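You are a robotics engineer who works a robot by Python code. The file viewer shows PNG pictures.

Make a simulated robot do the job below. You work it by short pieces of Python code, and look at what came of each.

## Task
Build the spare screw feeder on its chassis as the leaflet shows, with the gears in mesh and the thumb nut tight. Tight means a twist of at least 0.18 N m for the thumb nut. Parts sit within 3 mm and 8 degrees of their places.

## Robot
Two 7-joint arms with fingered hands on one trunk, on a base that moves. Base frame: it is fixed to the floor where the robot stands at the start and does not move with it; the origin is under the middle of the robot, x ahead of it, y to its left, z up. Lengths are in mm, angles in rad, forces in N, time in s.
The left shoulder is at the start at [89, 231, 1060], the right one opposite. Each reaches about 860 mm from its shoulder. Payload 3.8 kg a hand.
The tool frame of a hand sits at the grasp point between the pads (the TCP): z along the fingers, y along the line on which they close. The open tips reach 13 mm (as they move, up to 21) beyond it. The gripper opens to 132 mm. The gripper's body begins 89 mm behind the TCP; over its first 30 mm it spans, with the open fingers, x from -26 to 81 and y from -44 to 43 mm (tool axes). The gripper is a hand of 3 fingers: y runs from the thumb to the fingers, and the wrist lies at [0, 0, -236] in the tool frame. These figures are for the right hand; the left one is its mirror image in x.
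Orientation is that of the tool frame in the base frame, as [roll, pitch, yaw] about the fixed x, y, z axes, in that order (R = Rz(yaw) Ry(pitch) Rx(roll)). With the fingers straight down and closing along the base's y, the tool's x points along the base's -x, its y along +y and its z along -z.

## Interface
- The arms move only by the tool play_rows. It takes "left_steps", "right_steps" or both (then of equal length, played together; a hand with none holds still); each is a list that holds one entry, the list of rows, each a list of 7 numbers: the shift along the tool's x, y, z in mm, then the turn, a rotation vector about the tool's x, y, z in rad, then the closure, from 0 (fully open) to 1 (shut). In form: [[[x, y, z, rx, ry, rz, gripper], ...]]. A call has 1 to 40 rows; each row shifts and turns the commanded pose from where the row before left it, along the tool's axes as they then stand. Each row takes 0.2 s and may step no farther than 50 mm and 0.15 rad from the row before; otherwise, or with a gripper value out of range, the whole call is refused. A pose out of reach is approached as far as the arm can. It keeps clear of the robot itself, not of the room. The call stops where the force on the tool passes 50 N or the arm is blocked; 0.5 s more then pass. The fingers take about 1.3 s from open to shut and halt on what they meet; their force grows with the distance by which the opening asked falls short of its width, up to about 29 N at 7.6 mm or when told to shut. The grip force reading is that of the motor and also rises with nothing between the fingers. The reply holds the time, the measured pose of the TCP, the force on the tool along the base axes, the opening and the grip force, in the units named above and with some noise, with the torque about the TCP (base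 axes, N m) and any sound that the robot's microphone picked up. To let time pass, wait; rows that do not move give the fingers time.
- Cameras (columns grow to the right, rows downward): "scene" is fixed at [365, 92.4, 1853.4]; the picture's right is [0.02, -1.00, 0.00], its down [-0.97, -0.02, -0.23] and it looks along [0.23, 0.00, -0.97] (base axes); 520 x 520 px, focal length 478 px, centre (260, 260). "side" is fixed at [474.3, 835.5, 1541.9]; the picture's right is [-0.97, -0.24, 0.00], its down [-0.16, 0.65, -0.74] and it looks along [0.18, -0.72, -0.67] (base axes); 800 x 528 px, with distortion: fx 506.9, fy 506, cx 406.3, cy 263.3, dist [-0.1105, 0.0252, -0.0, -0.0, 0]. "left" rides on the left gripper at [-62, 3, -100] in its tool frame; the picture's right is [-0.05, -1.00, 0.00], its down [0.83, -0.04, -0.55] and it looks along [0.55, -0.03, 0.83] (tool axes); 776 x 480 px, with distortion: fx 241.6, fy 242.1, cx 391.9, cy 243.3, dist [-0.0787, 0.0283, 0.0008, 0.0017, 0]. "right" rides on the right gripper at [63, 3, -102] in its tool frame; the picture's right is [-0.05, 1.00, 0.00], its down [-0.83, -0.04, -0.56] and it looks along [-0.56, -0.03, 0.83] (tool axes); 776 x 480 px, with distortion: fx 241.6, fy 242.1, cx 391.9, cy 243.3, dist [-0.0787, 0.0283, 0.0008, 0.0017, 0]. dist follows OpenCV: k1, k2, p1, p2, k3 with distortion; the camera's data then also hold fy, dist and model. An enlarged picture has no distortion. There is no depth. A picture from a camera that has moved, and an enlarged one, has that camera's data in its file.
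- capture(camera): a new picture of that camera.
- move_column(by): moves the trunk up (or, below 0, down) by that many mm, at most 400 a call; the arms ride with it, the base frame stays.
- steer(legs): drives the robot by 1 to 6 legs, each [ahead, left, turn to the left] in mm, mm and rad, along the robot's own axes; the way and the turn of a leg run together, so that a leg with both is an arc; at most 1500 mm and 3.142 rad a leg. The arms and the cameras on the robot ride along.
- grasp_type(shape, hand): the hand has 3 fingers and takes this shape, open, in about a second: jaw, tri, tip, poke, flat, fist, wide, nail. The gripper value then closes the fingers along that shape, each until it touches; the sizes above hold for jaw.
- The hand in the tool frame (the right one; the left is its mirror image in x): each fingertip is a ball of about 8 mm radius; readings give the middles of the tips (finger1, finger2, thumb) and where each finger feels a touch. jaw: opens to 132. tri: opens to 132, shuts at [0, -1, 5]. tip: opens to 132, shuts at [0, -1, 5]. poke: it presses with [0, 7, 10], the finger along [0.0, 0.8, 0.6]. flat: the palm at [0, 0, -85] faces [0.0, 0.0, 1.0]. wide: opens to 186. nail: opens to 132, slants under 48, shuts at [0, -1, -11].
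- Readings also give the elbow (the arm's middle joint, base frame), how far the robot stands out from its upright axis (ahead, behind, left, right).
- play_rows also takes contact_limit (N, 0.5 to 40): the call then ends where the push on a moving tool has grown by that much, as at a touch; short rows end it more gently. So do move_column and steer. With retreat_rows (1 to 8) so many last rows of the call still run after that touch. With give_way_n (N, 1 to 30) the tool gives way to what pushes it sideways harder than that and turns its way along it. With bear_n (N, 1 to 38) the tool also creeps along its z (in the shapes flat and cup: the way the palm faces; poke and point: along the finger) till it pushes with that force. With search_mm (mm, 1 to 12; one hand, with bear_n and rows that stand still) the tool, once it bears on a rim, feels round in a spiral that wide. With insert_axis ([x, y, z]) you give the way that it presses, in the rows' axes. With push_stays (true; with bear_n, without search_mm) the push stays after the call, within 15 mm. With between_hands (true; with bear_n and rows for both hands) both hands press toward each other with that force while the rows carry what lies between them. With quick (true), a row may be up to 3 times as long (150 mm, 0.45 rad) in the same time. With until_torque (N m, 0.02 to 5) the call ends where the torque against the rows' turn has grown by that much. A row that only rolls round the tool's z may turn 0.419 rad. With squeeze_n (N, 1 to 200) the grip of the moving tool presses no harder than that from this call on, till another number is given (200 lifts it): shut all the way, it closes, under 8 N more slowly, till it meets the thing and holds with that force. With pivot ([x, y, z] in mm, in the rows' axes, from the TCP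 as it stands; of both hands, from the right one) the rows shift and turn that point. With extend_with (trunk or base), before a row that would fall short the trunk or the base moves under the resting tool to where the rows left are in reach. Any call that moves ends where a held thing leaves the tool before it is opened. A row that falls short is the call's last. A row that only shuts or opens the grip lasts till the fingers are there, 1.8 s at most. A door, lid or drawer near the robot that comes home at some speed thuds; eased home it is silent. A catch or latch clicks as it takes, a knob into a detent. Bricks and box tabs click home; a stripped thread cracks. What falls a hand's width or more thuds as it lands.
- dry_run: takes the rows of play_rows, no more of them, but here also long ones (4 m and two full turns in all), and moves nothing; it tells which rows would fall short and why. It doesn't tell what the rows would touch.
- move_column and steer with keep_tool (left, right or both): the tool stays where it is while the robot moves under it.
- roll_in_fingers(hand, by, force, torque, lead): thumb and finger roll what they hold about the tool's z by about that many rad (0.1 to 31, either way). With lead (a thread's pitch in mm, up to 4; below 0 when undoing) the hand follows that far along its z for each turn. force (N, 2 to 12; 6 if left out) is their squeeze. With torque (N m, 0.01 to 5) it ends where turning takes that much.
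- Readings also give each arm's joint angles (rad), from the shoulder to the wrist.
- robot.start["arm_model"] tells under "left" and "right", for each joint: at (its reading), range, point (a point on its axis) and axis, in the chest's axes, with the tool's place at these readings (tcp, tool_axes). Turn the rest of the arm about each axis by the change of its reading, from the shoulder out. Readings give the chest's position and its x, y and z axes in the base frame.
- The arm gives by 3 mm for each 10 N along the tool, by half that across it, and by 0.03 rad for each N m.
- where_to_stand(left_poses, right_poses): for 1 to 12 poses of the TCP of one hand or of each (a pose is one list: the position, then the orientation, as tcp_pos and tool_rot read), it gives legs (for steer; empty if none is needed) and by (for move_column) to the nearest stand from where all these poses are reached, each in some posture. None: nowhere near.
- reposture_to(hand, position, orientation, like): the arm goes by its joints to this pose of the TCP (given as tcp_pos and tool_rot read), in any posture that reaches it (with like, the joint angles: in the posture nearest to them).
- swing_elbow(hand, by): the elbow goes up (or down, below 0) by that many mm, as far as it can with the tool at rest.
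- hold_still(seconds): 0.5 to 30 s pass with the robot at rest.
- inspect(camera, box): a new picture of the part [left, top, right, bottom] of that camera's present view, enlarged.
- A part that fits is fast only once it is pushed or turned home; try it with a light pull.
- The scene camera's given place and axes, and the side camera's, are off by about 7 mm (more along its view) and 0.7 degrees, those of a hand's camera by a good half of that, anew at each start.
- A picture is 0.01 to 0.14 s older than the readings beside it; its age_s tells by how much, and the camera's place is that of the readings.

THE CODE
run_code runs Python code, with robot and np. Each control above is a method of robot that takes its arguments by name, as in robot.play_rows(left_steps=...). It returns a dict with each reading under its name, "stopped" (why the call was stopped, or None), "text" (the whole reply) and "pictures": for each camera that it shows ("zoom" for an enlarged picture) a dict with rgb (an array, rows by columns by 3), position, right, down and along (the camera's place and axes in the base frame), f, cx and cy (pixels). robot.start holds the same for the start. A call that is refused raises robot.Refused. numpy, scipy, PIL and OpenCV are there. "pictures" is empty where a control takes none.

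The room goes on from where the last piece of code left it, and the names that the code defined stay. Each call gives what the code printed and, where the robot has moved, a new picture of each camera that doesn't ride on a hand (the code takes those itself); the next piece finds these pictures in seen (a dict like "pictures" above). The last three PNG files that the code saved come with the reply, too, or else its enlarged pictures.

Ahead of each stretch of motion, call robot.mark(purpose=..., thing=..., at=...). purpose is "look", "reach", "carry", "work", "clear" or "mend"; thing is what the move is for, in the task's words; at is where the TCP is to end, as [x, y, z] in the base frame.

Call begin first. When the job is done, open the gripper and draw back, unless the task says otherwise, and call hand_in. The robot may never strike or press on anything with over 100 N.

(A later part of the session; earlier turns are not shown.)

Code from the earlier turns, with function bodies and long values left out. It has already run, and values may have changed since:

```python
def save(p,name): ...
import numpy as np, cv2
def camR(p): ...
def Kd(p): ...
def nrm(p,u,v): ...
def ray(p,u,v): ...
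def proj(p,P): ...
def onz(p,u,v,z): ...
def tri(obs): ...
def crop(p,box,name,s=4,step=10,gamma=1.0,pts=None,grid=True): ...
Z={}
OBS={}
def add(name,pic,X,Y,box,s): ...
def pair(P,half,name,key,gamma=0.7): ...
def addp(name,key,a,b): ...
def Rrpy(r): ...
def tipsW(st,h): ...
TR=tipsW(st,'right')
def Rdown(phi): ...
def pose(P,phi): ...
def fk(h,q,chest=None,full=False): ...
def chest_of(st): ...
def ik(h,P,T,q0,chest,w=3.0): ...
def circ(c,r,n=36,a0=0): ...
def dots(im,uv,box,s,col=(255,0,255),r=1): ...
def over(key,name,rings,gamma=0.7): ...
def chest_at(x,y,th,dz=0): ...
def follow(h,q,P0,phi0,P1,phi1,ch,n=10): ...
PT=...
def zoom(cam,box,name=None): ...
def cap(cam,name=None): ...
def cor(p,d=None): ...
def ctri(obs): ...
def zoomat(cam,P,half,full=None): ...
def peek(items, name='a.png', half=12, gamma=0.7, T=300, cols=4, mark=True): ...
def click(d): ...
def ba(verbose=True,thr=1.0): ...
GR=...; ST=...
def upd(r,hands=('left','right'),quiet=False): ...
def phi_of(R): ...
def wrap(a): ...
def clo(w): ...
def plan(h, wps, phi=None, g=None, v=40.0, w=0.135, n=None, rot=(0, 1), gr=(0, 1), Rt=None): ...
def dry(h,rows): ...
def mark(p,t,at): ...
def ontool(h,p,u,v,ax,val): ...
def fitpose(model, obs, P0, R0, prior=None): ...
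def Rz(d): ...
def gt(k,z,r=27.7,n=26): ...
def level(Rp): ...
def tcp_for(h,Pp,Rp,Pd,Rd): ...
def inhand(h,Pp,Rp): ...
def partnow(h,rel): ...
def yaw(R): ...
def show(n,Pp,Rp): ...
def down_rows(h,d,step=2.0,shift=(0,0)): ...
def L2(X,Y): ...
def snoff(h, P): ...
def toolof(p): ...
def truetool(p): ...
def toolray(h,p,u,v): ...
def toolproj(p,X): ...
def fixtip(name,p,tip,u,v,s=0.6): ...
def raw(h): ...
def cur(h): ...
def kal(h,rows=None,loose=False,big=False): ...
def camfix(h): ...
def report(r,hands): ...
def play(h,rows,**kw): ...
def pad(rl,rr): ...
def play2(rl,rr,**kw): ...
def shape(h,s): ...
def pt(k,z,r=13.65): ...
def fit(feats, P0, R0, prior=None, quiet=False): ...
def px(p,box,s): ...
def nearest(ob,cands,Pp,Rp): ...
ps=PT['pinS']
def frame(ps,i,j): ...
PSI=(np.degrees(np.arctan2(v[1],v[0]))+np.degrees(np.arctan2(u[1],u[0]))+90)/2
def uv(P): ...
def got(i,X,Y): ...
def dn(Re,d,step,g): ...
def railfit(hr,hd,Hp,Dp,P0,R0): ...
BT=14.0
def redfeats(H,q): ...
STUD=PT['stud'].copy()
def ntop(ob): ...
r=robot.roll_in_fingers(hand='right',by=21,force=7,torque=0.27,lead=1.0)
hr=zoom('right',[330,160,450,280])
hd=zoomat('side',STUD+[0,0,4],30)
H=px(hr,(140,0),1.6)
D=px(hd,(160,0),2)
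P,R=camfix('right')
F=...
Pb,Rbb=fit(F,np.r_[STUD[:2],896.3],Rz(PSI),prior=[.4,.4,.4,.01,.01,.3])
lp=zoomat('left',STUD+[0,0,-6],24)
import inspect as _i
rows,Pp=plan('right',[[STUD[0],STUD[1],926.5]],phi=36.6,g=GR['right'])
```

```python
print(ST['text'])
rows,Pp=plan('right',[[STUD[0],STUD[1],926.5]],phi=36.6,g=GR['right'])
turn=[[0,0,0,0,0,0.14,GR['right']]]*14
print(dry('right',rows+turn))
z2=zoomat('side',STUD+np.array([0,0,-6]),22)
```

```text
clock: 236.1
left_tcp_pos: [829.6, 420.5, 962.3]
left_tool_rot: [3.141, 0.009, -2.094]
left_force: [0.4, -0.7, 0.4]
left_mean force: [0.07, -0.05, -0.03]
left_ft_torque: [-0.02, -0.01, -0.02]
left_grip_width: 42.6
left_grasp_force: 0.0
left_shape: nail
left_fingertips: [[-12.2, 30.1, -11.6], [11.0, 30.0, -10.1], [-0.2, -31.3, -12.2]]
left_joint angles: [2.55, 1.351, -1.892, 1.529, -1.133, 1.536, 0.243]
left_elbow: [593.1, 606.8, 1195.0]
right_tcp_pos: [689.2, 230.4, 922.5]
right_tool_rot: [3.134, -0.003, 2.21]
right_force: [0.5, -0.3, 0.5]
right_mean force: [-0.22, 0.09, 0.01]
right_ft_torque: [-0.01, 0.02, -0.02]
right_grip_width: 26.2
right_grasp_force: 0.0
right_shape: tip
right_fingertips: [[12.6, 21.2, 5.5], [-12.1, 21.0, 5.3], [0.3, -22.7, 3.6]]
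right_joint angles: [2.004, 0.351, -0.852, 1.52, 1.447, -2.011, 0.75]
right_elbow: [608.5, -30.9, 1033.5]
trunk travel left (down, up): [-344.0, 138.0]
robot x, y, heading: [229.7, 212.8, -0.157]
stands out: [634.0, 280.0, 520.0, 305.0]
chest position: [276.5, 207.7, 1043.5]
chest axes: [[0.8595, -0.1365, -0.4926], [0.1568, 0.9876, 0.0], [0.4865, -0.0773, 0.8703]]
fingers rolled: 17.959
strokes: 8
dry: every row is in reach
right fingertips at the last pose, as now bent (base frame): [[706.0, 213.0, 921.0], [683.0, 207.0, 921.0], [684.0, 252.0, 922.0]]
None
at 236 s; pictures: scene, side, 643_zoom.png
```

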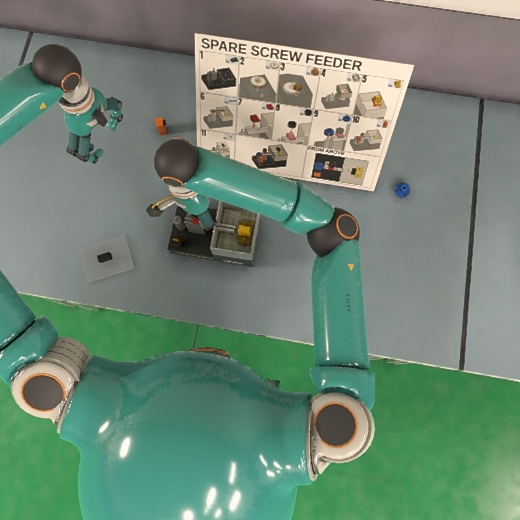

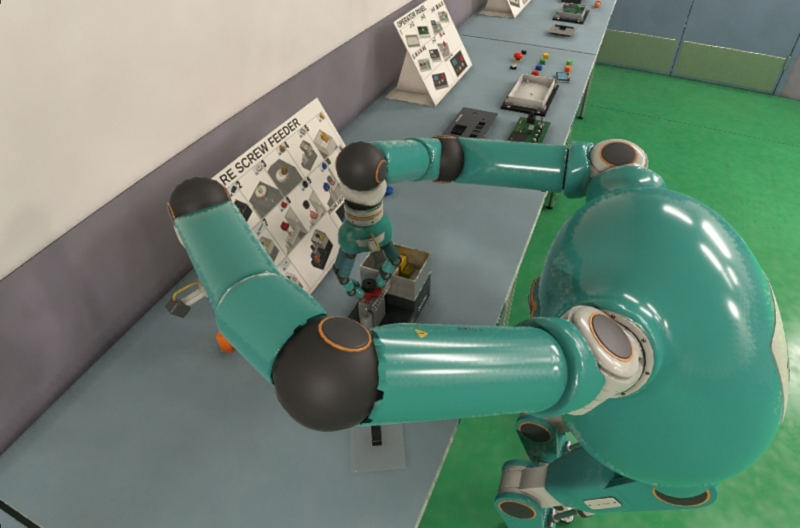

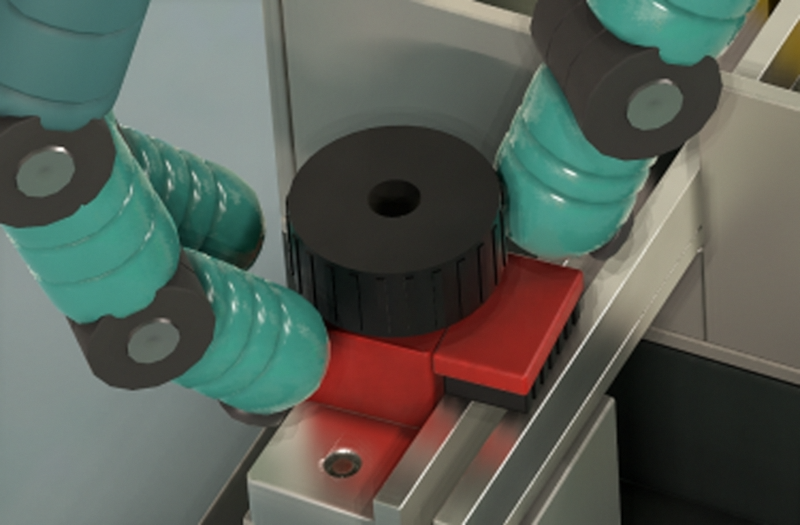

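```python
pr=cap('right','r.png')
zr=zoom('right',[348,195,428,275],'zr.png')
print(zr['rgb'].shape, zr['f'], zr['cx'], zr['cy'])
print(ontool('right',pr,388,237,2,-1.5))
```

```text
(481, 776, 3) 1447.7 412.0 291.0
[ 0.52 -1.09 -1.5 ]
at 236 s; pictures: r.png, zr.png
```

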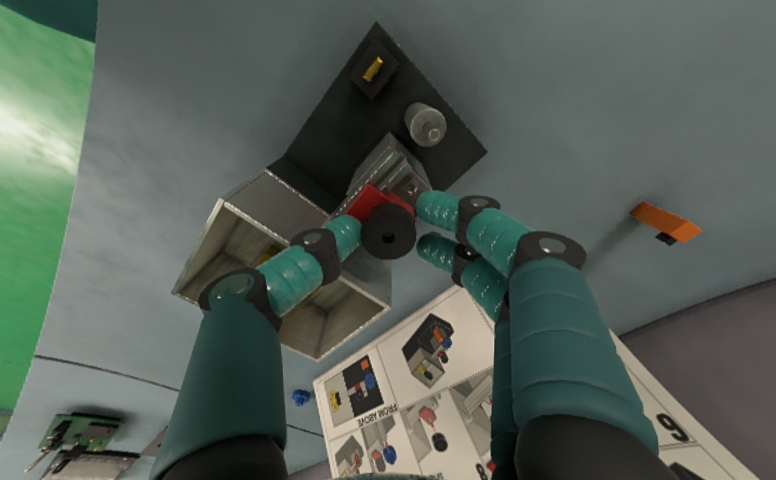

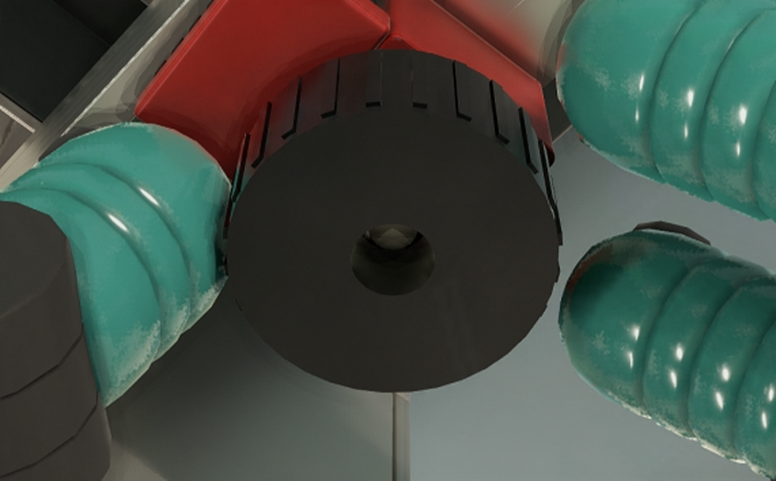

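```python
mark('work','thumb nut',[687.8,229.4,926.3])
g=GR['right']
r=play('right',[[0.2,-2.2,-3.0,0.006,0,0,g],[0,0,0,0,0,0,1.0],[0,0,0,0,0,0,1.0],[0,0,0,0,0,0,1.0]],squeeze_n=15)
print(ST['right_fingertips'],ST.get('right_touch'),ST['right_ft_torque'],ST['right_force'])
z2=zoomat('side',STUD+np.array([0,0,-4]),26)
```

```text
t 237.6 stopped: None
  right [687.51 229.8  926.46] raw [687.5, 230.2, 925.6] phi 36.6 tilt [0.24 0.33] F [-2.0, -1.2, -0.1] T [-0.04, 0.02, -0.01] w 18.0 gf 15.6 
   q [2.016, 0.365, -0.871, 1.527, 1.473, -1.993, 0.757] tips [[11.8, 15.4, 4.6], [-12.2, 15.2, 5.7], [-0.7, -17.8, 4.7]]
  > left_mean force: [0.05, -0.36, 0.07]
  > right_mean force: [-1.21, -0.52, 0.41]
  > right_touch: [[7.1, 12.3, 4.7], [-8.0, 12.1, 5.3], [-1.3, -10.7, 4.2]]
[[11.8, 15.4, 4.6], [-12.2, 15.2, 5.7], [-0.7, -17.8, 4.7]] [[7.1, 12.3, 4.7], [-8.0, 12.1, 5.3], [-1.3, -10.7, 4.2]] [-0.04, 0.02, -0.01] [-2.0, -1.2, -0.1]
at 238 s; pictures: scene, side, 650_zoom.png
```

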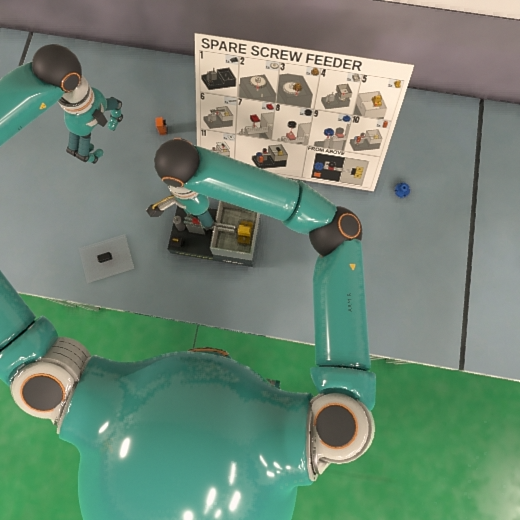

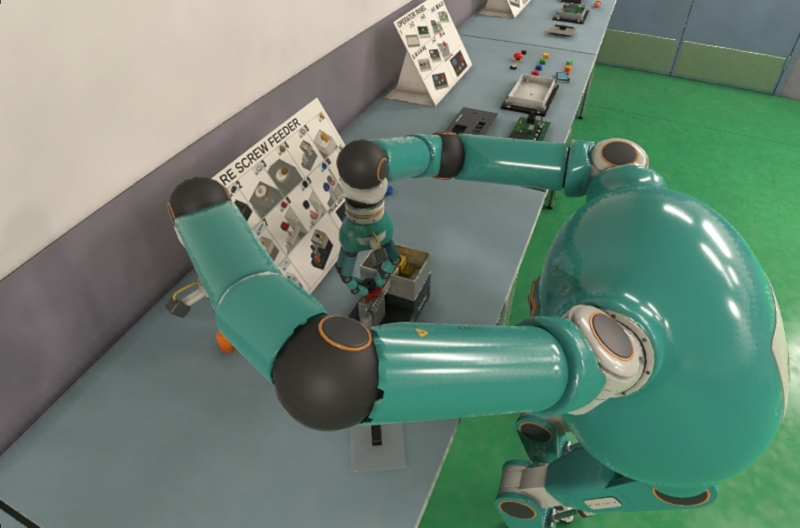

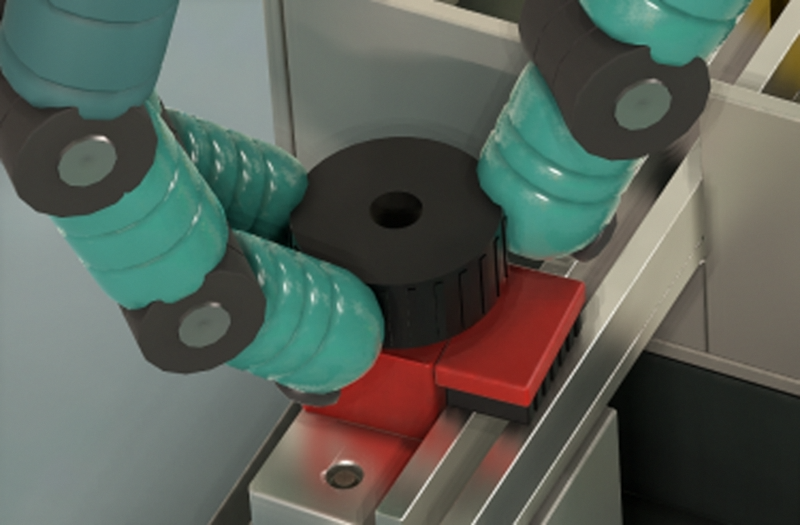

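```python
mark('work','thumb nut',[688.5,231.8,926.0])
rows=[[0,0,0.011,0,0,0.07,1.0]]*27
r=robot.play_rows(right_steps=[rows],until_torque=0.22,pivot=[-0.3,1.8,0])
upd(r,quiet=True); kal('right',big=True); report(r,('right',)); GR['right']=1.0
print(r['text'])
z2=zoomat('side',STUD+np.array([0,0,-4]),26)
```

```text
t 244.6 stopped: stopped in row 23 (right hand): the torque grew by the amount asked; the commanded pose is now the measured one
  right [688.75 232.27 925.85] raw [689.3, 232.9, 925.3] phi -52.9 tilt [-0.14  0.3 ] F [0.4, 0.2, 0.5] T [0.01, -0.01, 0.15] w 18.3 gf 15.3 
   q [2.248, 0.494, -1.199, 1.515, 1.749, -1.714, 2.304] tips [[12.4, 15.4, 3.7], [-12.1, 17.2, 4.4], [0.2, -17.1, 4.2]]
  > right_touch: [[8.1, 11.0, 3.9], [-8.5, 11.7, 3.8], [-0.5, -11.8, 4.4]]
clock: 244.6
left_tcp_pos: [828.8, 421.1, 960.8]
left_tool_rot: [3.139, 0.009, -2.094]
left_force: [0.4, 0.5, -0.5]
left_ft_torque: [-0.01, -0.03, 0.03]
left_grip_width: 42.6
left_grasp_force: 0.2
left_shape: nail
left_fingertips: [[-12.2, 30.1, -11.6], [11.0, 30.0, -10.1], [-0.2, -31.3, -12.2]]
left_joint angles: [2.562, 1.351, -1.901, 1.529, -1.127, 1.538, 0.241]
left_elbow: [594.4, 603.0, 1194.4]
right_tcp_pos: [689.3, 232.9, 925.3]
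right_tool_rot: [-3.137, -0.002, 0.649]
right_force: [0.4, 0.2, 0.5]
right_ft_torque: [0.01, -0.01, 0.15]
right_grip_width: 18.3
right_grasp_force: 15.3
right_shape: tip
right_fingertips: [[12.4, 15.4, 3.7], [-12.1, 17.2, 4.4], [0.2, -17.1, 4.2]]
right_touch: [[8.1, 11.0, 3.9], [-8.5, 11.7, 3.8], [-0.5, -11.8, 4.4]]
right_joint angles: [2.248, 0.494, -1.199, 1.515, 1.749, -1.714, 2.304]
right_elbow: [606.2, -50.3, 1112.3]
right joints allow a turn about the tool's z of: [0.698, -5.236]
trunk travel left (down, up): [-342.0, 139.0]
robot x, y, heading: [229.7, 212.8, -0.157]
stands out: [634.0, 280.0, 520.0, 299.0]
chest position: [279.1, 208.4, 1040.9]
chest axes: [[0.8579, -0.1363, -0.4955], [0.1569, 0.9876, 0.0], [0.4894, -0.0777, 0.8686]]
stopped in row 23 (right hand): the torque grew by the amount asked; the commanded pose is now the measured one
at 245 s; pictures: scene, side, 655_zoom.png
```

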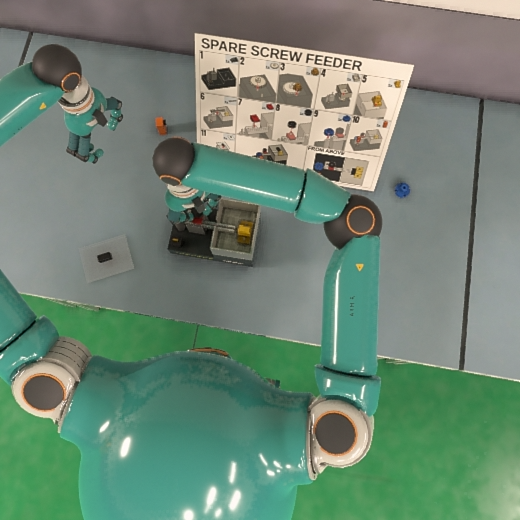

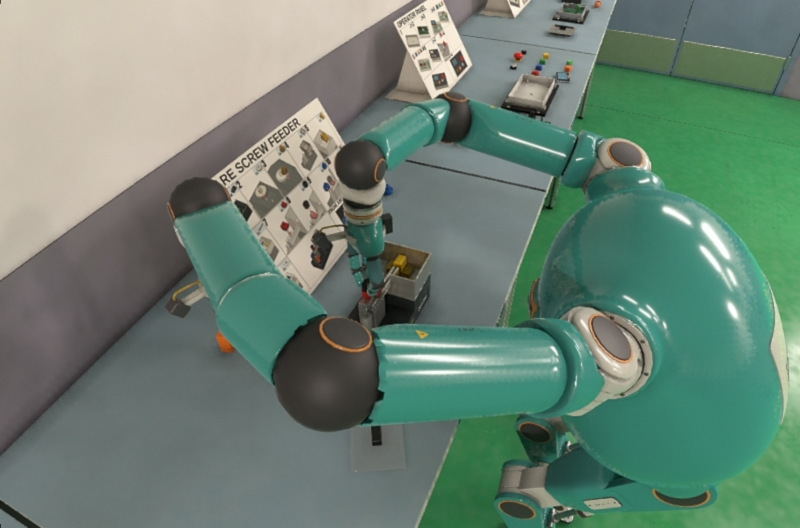

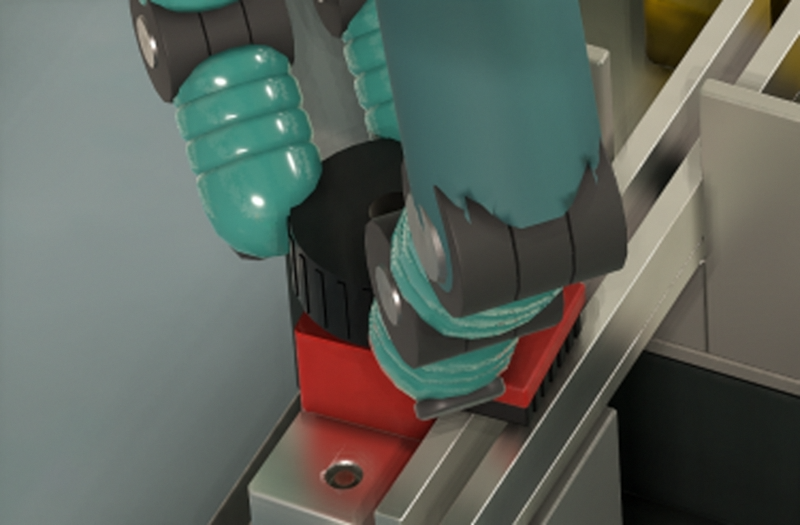

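```python
mark('work','thumb nut',[688.8,232.2,925.9])
rows=[[0,0,0,0,0,0.03,1.0]]*3+[[0,0,0,0,0,0,1.0]]*1
r=robot.play_rows(right_steps=[rows],until_torque=0.15,pivot=[-0.3,1.5,0])
upd(r,quiet=True); kal('right',big=True); report(r,('right',))
print([l for l in r['text'].split('\n') if 'right' in l and ('torque' in l or 'turn' in l or 'force' in l) or 'sound' in l or 'hear' in l])
ts=[]
for i in range(4):
    c=robot.capture(camera='side'); ts.append(c.get('right_ft_torque'))
print(ts)
z2=zoomat('side',STUD+np.array([0,0,-4]),26)
```

```text
t 245.4 stopped: None
  right [688.51 232.5  926.21] raw [688.7, 232.2, 926.2] phi -57.8 tilt [-0.18  0.36] F [3.1, 1.0, -0.4] T [0.0, 0.03, 0.08] w 18.2 gf 14.9 
   q [2.248, 0.494, -1.201, 1.515, 1.749, -1.71, 2.389] tips [[11.9, 14.0, 3.9], [-11.8, 18.2, 3.8], [0.2, -17.1, 4.2]]
  > right_touch: [[7.9, 9.7, 4.6], [-9.1, 13.0, 5.1], [-2.5, -10.6, 3.8]]
['right_force: [3.1, 1.0, -0.4]', 'right_ft_torque: [0.0, 0.03, 0.08]', 'right_grasp_force: 14.9', "right joints allow a turn about the tool's z of: [0.524, -5.411]"]
[None, None, None, None]
at 245 s; pictures: scene, side, 664_zoom.png
```

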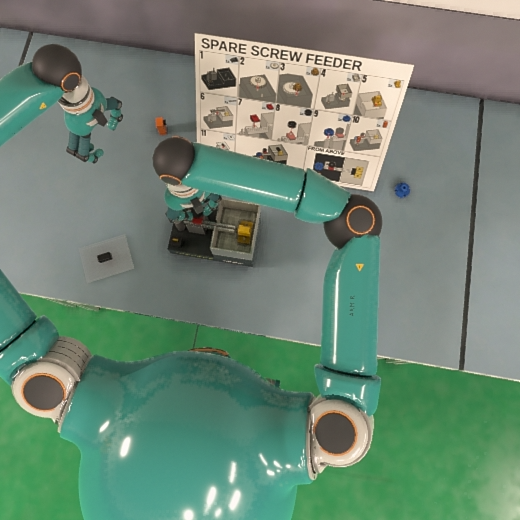

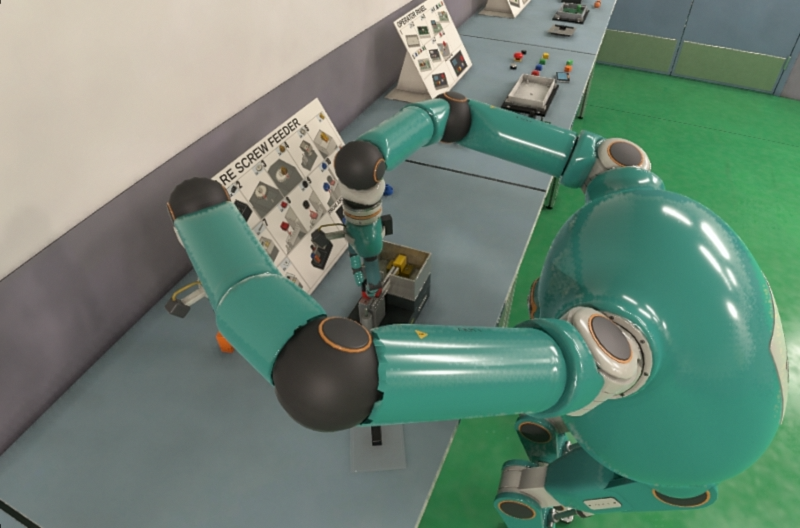

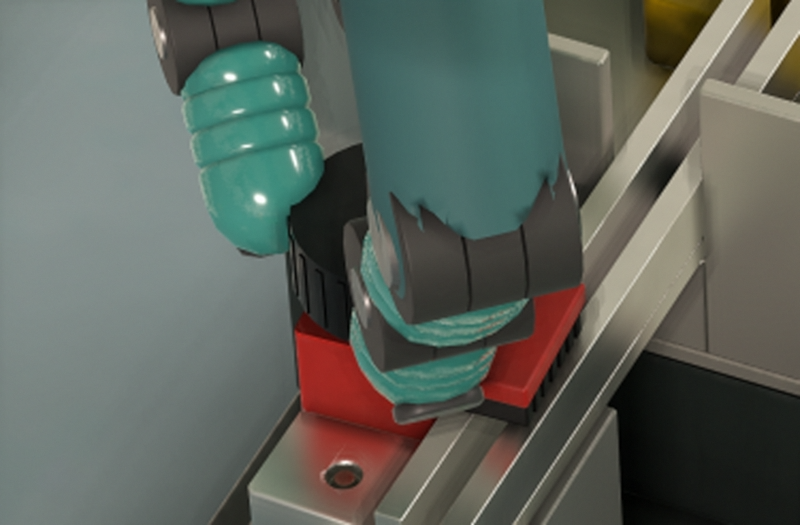

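```python
zr0=zoom('right',[348,195,428,275],'zr0.png')
mark('work','thumb nut',[688.2,232.3,926.0])
rows=[[0,0,0,0,0,0,1.0]]+[[0,0,0,0,0,0.06,1.0]]*7
r=robot.play_rows(right_steps=[rows],until_torque=0.23,pivot=[-0.8,1.5,0],squeeze_n=26)
upd(r,quiet=True); kal('right',big=True); report(r,('right',))
print([l for l in r['text'].split('\n') if 'right' in l and ('torque' in l or 'turn' in l or 'force' in l) or 'sound' in l or 'hear' in l])
zr1=zoom('right',[348,195,428,275],'zr1.png')
z2=zoomat('side',STUD+np.array([0,0,-4]),26)
from PIL import Image
Image.fromarray(z2['rgb']).save('zs.png')
```

```text
t 247.7 stopped: None
  right [691.2  233.63 925.64] raw [690.3, 233.5, 924.9] phi -81.9 tilt [0.27 0.3 ] F [6.8, 3.3, 0.1] T [0.01, -0.01, 0.26] w 17.0 gf 25.7 
   q [2.258, 0.497, -1.216, 1.513, 1.752, -1.698, 2.805] tips [[12.8, 10.7, 4.4], [-11.8, 18.2, 3.8], [-0.1, -16.0, 3.5]]
  > right_touch: [[7.1, 8.9, 3.5], [-9.4, 12.9, 3.8], [0.2, -9.9, 4.2]]
['right_force: [6.8, 3.3, 0.1]', 'right_ft_torque: [0.01, -0.01, 0.26]', 'right_grasp_force: 25.7', "right joints allow a turn about the tool's z of: [0.175, -5.76]"]
at 248 s; pictures: scene, side, zr0.png, zr1.png, zs.png
```

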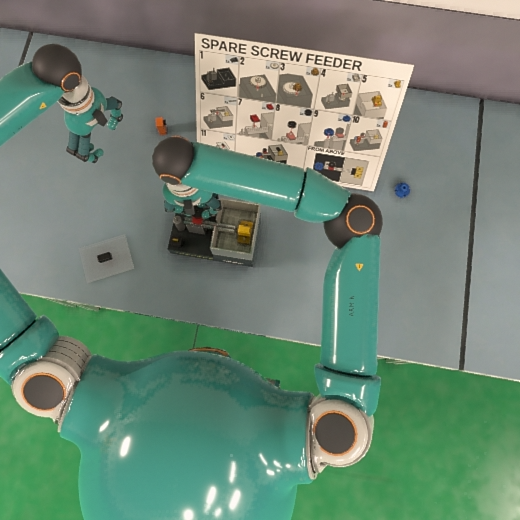

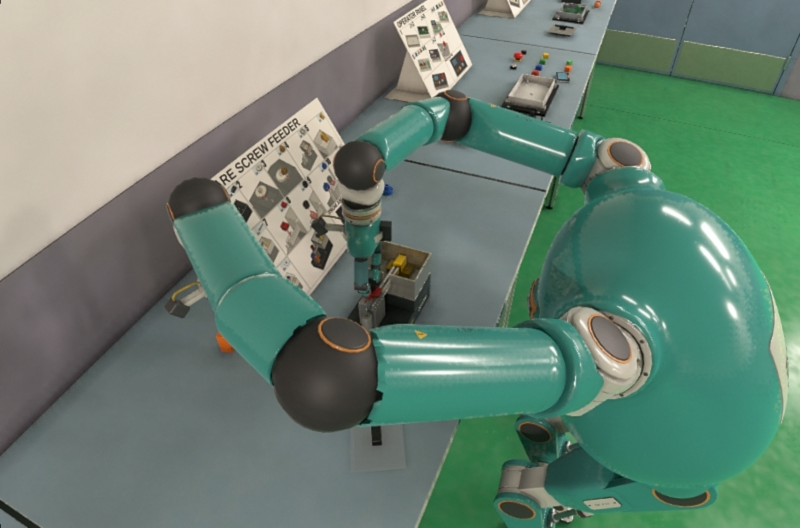

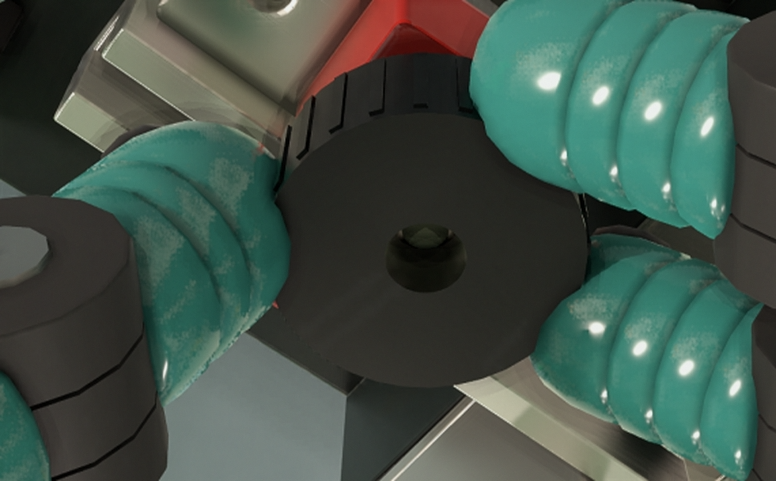

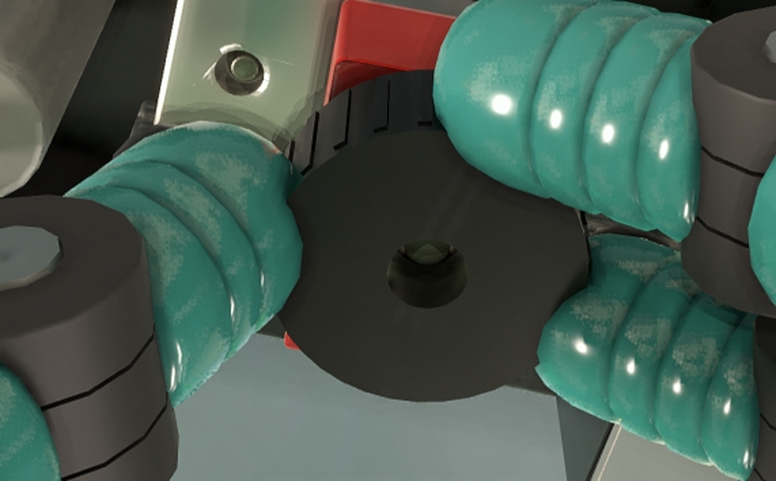

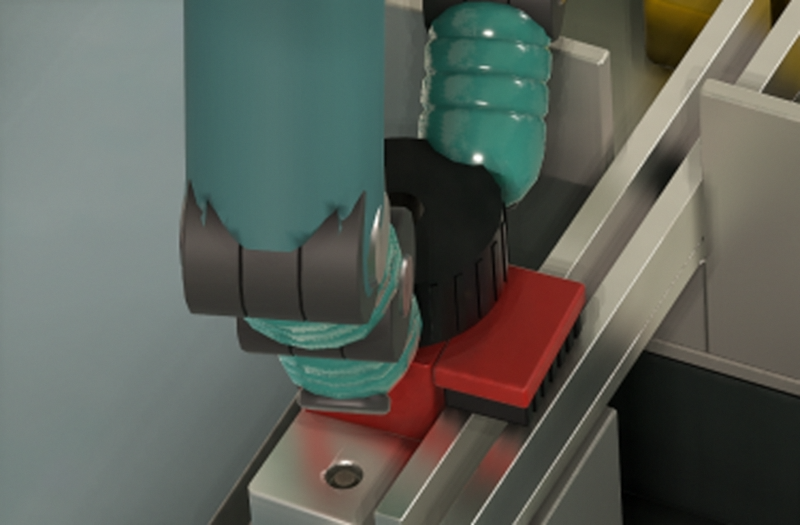

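```python
print(list(Z.keys()))
import os
print(sorted([f for f in os.listdir('.') if f.endswith('.png')])[-60:])
zb=zoomat('scene',PT['blue']-np.array([0,0,8]),35)
Image.fromarray(zb['rgb']).save('zb.png')
zl=zoom('scene',[300,110,395,192],'zl.png')
```

```text
['ch_s', 'ch_d', 'r_s', 'r_d', 'g_s', 'g_d', 'gear_s', 'gear_d', 'pinion_s', 'pinion_d', 'org_s', 'org_d', 'nut_s', 'nut_d', 'yel_s', 'yel_d', 'red_s', 'red_d', 'lid_s', 'lid_d', 'blue_s', 'blue_d', 'lh_s', 'lh_d', 'rh_s', 'rail_s', 'rail_d', 'rail_d2', 'rail_s2']
['a.png', 'b.png', 'c.png', 'r.png', 'zr.png', 'zr0.png', 'zr1.png', 'zs.png']
at 248 s; pictures: zb.png, zl.png
```

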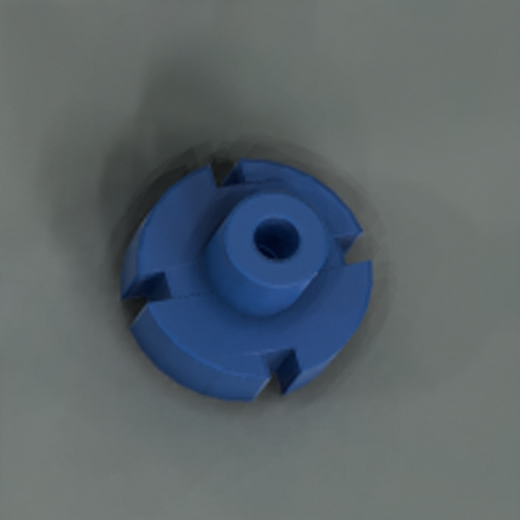

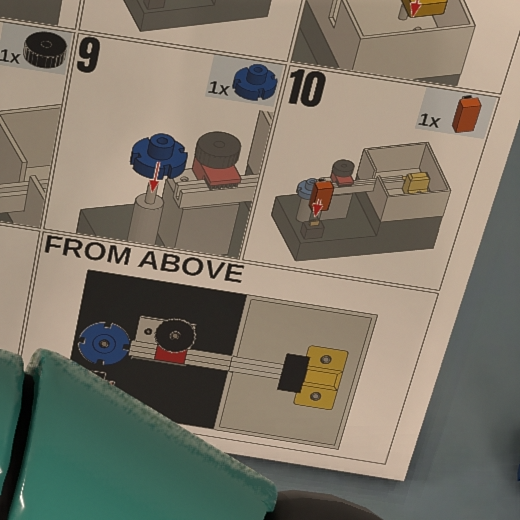

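```python
c=cor(zb)
def onzp(p,u,v,z):
    d=np.array(p['along'])+np.array(p['right'])*(u-p['cx'])/p['f']+np.array(p['down'])*(v-p['cy'])/p['f']
    o=np.array(p['position']); return o+d*(z-o[2])/d[2]
pts={'t':(225,163),'r':(367,246),'b':(286,370),'l':(143,288)}
Q={k:onzp(c,*v,810.5) for k,v in pts.items()}
print(Q)
hd=lambda v: np.degrees(np.arctan2(v[1],v[0]))
print(hd(Q['t']-Q['b']),hd(Q['l']-Q['r']),np.linalg.norm(Q['t']-Q['b']),np.linalg.norm(Q['l']-Q['r']),np.mean(list(Q.values()),0))
print(onzp(c,276,238,821.5),PT['blue'],PT['post'],PT['tab'],uv(PT['post']))
print(np.linalg.norm(onzp(c,224,240,821.5)-onzp(c,329,240,821.5)),np.linalg.norm(onzp(c,253,238,821.5)-onzp(c,299,238,821.5)))
z9=zoom('scene',[310,115,352,160],'z9.png')
z10=zoom('scene',[346,120,394,166],'z10.png')
zs=zoomat('side',PT['post']-np.array([0,0,15]),45); Image.fromarray(zs['rgb']).save('zs.png')
```

```text
{'t': array([ 803.23, -223.84,  810.5 ]), 'r': array([ 790.56, -243.64,  810.5 ]), 'b': array([ 771.36, -230.84,  810.5 ]), 'l': array([ 783.76, -210.93,  810.5 ])}
12.396230268137714 101.74404228945583 32.636398537601416 33.412756698183905 [ 787.23 -227.31  810.5 ]
[ 787.18 -227.18  821.5 ] [ 787.03 -227.16  821.55] [681.26 276.97 909.93] [644.04 282.72 869.5 ] [-127.62    0.19  909.93]
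15.01600945687366 6.578873935181845
at 248 s; pictures: z9.png, z10.png, zs.png
```

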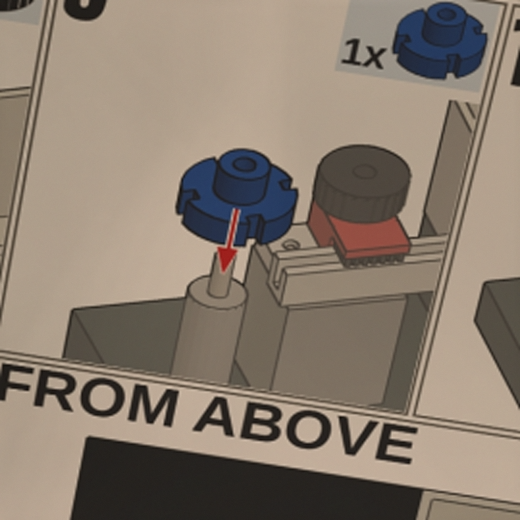

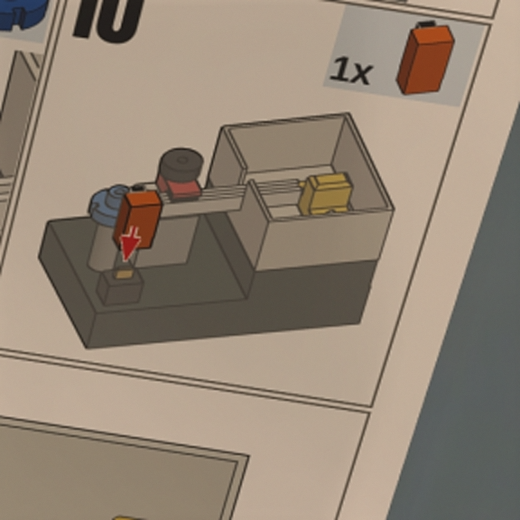

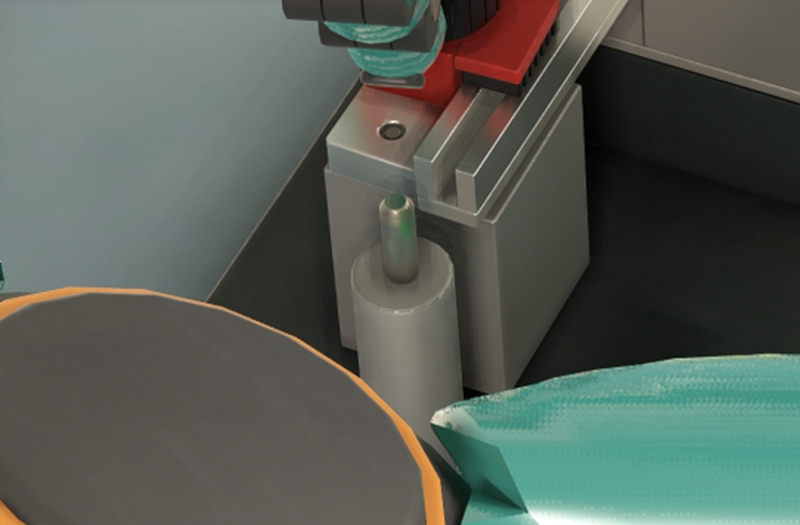

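```python
BL=np.array([787.1,-227.2,821.5])
mark('clear','thumb nut',[690.5,233,965])
g=clo(30)
play('right',[[0,0,0,0,0,0,g]]*2)
wps=[[690.5,233,968],[715,100,978],[765,-150,915],[BL[0],BL[1],858]]
rows,Pp=plan('right',wps,phi=12.1,g=g,rot=(0.12,0.95))
print(len(rows)); dry('right',rows)
print(np.round(Pp[:6],1))
```

```text
t 249.9 stopped: None
  right [691.2  233.63 925.64] raw [690.5, 233.6, 924.7] phi -81.6 tilt [0.34 0.2 ] F [-0.2, -0.3, 0.5] T [0.01, 0.03, 0.0] w 30.4 gf 0.0 
   q [2.258, 0.496, -1.216, 1.508, 1.751, -1.698, 2.796] tips [[11.7, 23.8, 5.2], [-12.5, 23.3, 5.3], [-0.1, -23.3, 3.6]]
  > left_mean force: [0.12, 0.07, 0.13]
  > right_mean force: [0.51, 0.35, 0.15]
19
dry: every row is in reach
right fingertips at the last pose, as now bent (base frame): [[800.0, -212.0, 851.0], [805.0, -236.0, 852.0], [756.0, -234.0, 854.0]]
[[691.2 233.6 925.6]
 [691.1 233.6 929.6]
 [690.8 233.6 941.6]
 [690.5 233.3 961.7]
 [694.1 212.7 973.2]
 [700.5 177.6 975.9]]
at 250 s; pictures: scene, side
```

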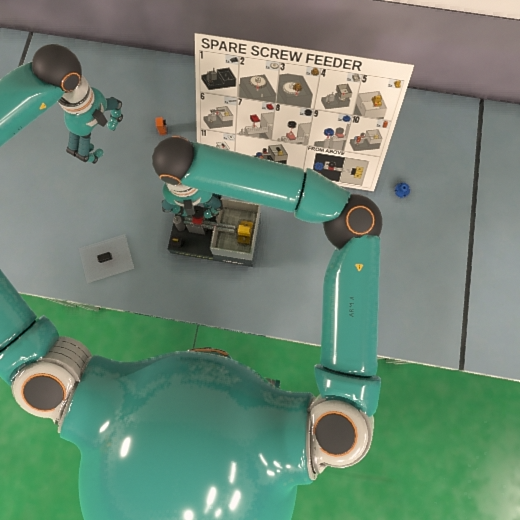

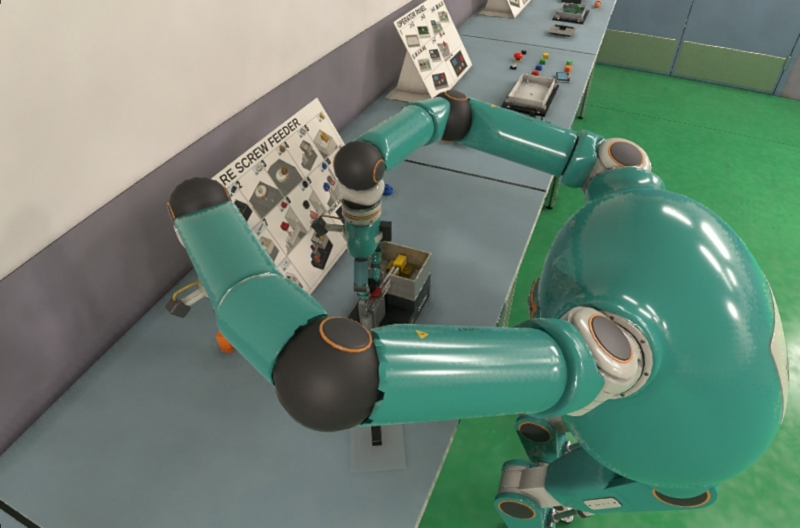

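```python
ps=cor(seen['scene']); pd=cor(seen['side'])
import inspect as _i
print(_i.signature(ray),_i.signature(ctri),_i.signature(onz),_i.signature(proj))
def tri2(rs):
    A=np.zeros((3,3));b_=np.zeros(3)
    for o,d in rs:
        d=d/np.linalg.norm(d);M=np.eye(3)-np.outer(d,d);A+=M;b_+=M@o
    return np.linalg.solve(A,b_)
TR=tri2([ray(ps,414,66),ray(pd,317,98)]); BR=onz(ps,374,191,800.3)
print(TR,BR)
```

```text
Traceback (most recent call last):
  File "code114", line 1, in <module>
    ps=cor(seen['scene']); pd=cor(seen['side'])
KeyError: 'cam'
at 250 s; pictures: none, as the robot has not moved
```

```python
ps=cor(cap('scene','a.png')); pd=cor(cap('side','b.png'))
os.remove('a.png'); os.remove('b.png')
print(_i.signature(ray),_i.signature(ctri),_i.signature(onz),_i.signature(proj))
def tri2(rs):
    A=np.zeros((3,3));b_=np.zeros(3)
    for o,d in rs:
        d=d/np.linalg.norm(d);M=np.eye(3)-np.outer(d,d);A+=M;b_+=M@o
    return np.linalg.solve(A,b_)
print(ray(ps,414,66))
BR=onz(ps,374,191,800.3); print(BR)
try:
    TR=tri2([ray(ps,414,66),ray(pd,317,98)])
except Exception as e:
    TR=tri2([(np.array(ps['position']),ray(ps,414,66)),(np.array(pd['position']),ray(pd,317,98))])
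print(TR)
```

```text
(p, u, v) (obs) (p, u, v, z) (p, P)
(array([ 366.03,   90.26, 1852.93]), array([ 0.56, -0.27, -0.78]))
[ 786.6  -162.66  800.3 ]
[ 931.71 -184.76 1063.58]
at 250 s; pictures: none, as the robot has not moved
```

```python
mark('reach','blue disc',[BL[0],BL[1],858])
rows,Pp=plan('right',wps,phi=12.1,g=clo(60),rot=(0.12,0.95),gr=(0.3,1))
play('right',rows)
shape('right','nail')
pr=cap('right','r.png')
zb=zoomat('right',BL-np.array([0,0,6]),26); Image.fromarray(zb['rgb']).save('zb.png')
zn=zoomat('side',STUD+np.array([0,0,-10]),36); Image.fromarray(zn['rgb']).save('zs.png')
```

```text
t 254.2 stopped: None
  right [ 780.   -229.11  857.25] raw [779.8, -228.7, 856.8] phi 11.5 tilt [-0.29  0.08] F [-1.2, 0.5, 0.3] T [-0.01, 0.01, 0.05] w 59.8 gf 0.0 
   q [1.871, 1.272, -1.192, 1.274, 1.644, -1.637, 0.082] tips [[11.9, 38.5, 5.6], [-11.4, 36.9, 4.5], [0.4, -38.7, 4.0]]
t 255.1 stopped: None
  right [ 780.   -229.11  857.25] raw [779.9, -228.4, 856.8] phi 11.5 tilt [-0.28  0.08] F [-0.1, 0.2, 1.0] T [0.0, 0.0, -0.01] w 130.6 gf 0.0 
   q [1.871, 1.271, -1.192, 1.274, 1.644, -1.637, 0.084] tips [[11.7, 72.9, 5.0], [-12.0, 72.8, 4.8], [0.3, -75.4, 4.6]]
at 255 s; pictures: scene, side, r.png, zb.png, zs.png
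```

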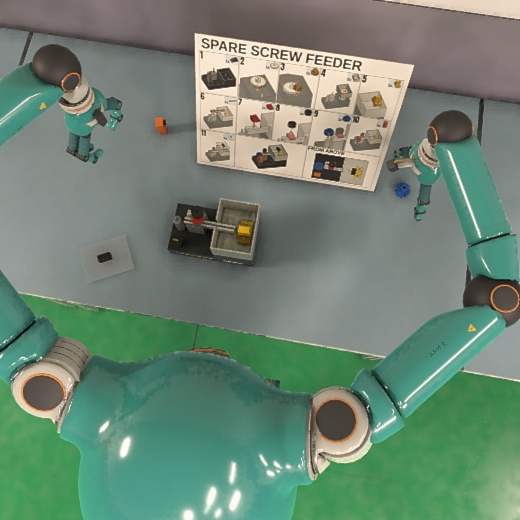

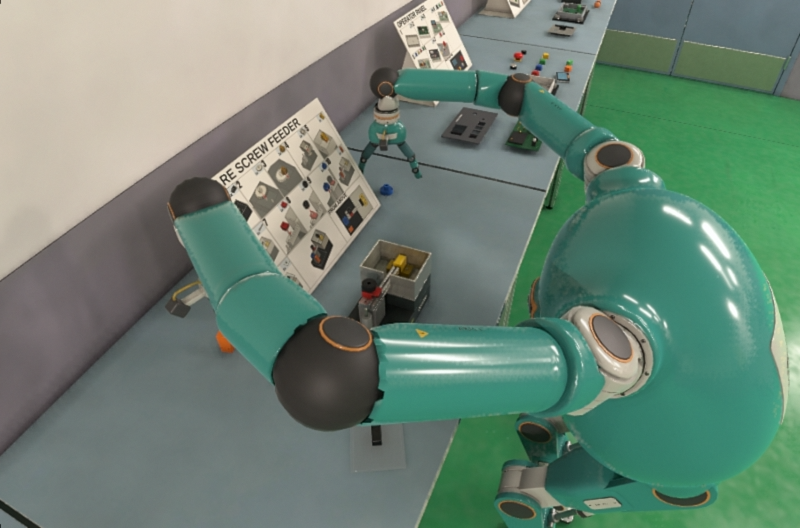

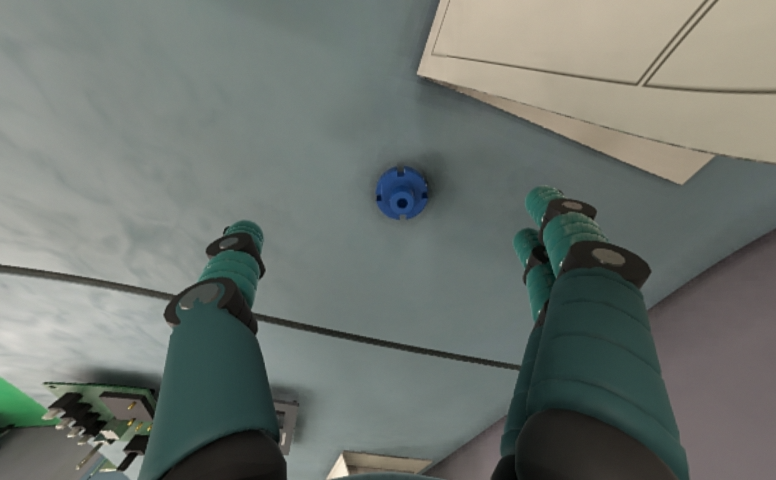

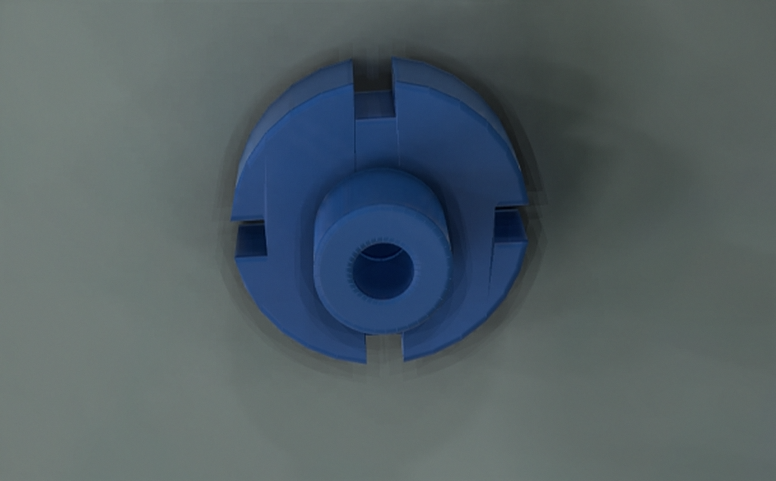

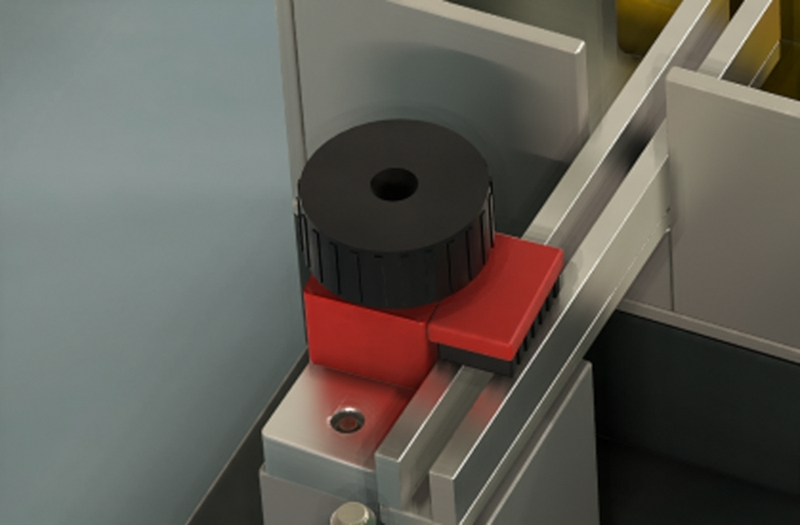

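```python
c=cor(zb)
print(onz(c,383,270,821.5))
pts={'t':(374,83),'r':(527.5,222.5),'b':(385.5,362.5),'l':(233,239)}
for zz in (809.5,810.5,811.5):
    Q={k:onz(c,*v,zz) for k,v in pts.items()}
    print(zz,hd(Q['t']-Q['b']),hd(Q['r']-Q['l']),np.linalg.norm(Q['t']-Q['b']),np.linalg.norm(Q['l']-Q['r']),np.mean(list(Q.values()),0))
print('hub',np.linalg.norm(onz(c,315,270,821.5)-onz(c,451,270,821.5)),'hole',np.linalg.norm(onz(c,352,270,821.5)-onz(c,414,270,821.5)))
print('bottom edge',onz(c,373,58,800.3))
zk=zoomat('scene',STUD+np.array([0,12,-10]),45); Image.fromarray(zk['rgb']).save('zk.png')
cn=cor(zn)
a1=onz(cn,430,326,910.2);a2=onz(cn,514,344,910.2);a3=onz(cn,564,247,910.2)
print(uv(a1),uv(a2),uv(a3),hd(a1-a2),hd(a3-a2))
b1=onz(cn,310,362,899.5);b2=onz(cn,417,389,899.5); print(hd(b1-b2))
c1=onz(cn,263,431,899.5);c2=onz(cn,375,462,899.5); print('rail plate',hd(c1-c2))
```

```text
[ 786.49 -227.81  821.5 ]
809.5 102.17225800025916 12.12207667466345 33.61338782636106 33.41978922149172 [ 786.63 -228.35  809.5 ]
810.5 102.17225800025923 12.12207667466341 33.38175534313754 33.18949084138889 [ 786.53 -227.95  810.5 ]
811.5 102.1722580002591 12.122076674663457 33.15012285991398 32.95919246128595 [ 786.43 -227.54  811.5 ]
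hub 14.392558409467782 hole 6.5613132057831045
bottom edge [ 783.25 -211.84  800.3 ]
[-92.54   5.84 910.2 ] [-91.22  -6.18 910.2 ] [-71.65  -4.55 910.2 ] -2.8856993216826177 -94.4012672451894
-5.371854260759272
rail plate -6.7744720591838155
at 255 s; pictures: zk.png
```

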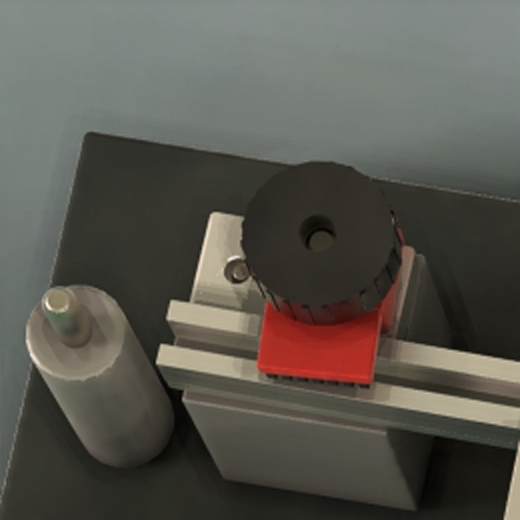

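```python
BL=np.array([786.5,-227.9,821.5])
ph=12.15; yh=np.array([np.cos(np.radians(ph)),np.sin(np.radians(ph)),0])
T=BL-2.3*yh; T[2]=824
mark('reach','blue disc',[T[0],T[1],808])
rows,Pp=plan('right',[T],phi=ph,g=clo(25),n=7,gr=(0,0.6))
print(np.round(rows,2))
play('right',rows)
pr=cap('right','r.png')
zb=zoomat('right',BL-np.array([0,0,6]),30); Image.fromarray(zb['rgb']).save('zb.png')
```

```text
[[-0.01  0.24  1.81 -0.   -0.   -0.    0.19]
 [-0.03  0.71  5.31 -0.   -0.   -0.    0.39]
 [-0.04  0.84  6.33 -0.   -0.   -0.    0.58]
 [-0.04  0.84  6.33 -0.   -0.   -0.    0.77]
 [-0.04  0.83  6.33 -0.   -0.   -0.    0.81]
 [-0.03  0.69  5.31 -0.   -0.   -0.    0.81]
 [-0.01  0.23  1.81 -0.   -0.   -0.    0.81]]
t 257.0 stopped: None
  right [ 783.76 -227.84  824.13] raw [783.0, -227.1, 823.8] phi 11.9 tilt [-0.27  0.08] F [0.7, -0.1, -0.1] T [-0.01, 0.0, 0.01] w 28.8 gf 2.4 
   q [1.813, 1.246, -1.196, 1.265, 1.621, -1.578, 0.075] tips [[12.2, 20.8, -11.1], [-11.6, 20.9, -10.6], [0.0, -27.2, -11.8]]
at 257 s; pictures: scene, side, r.png, zb.png
```

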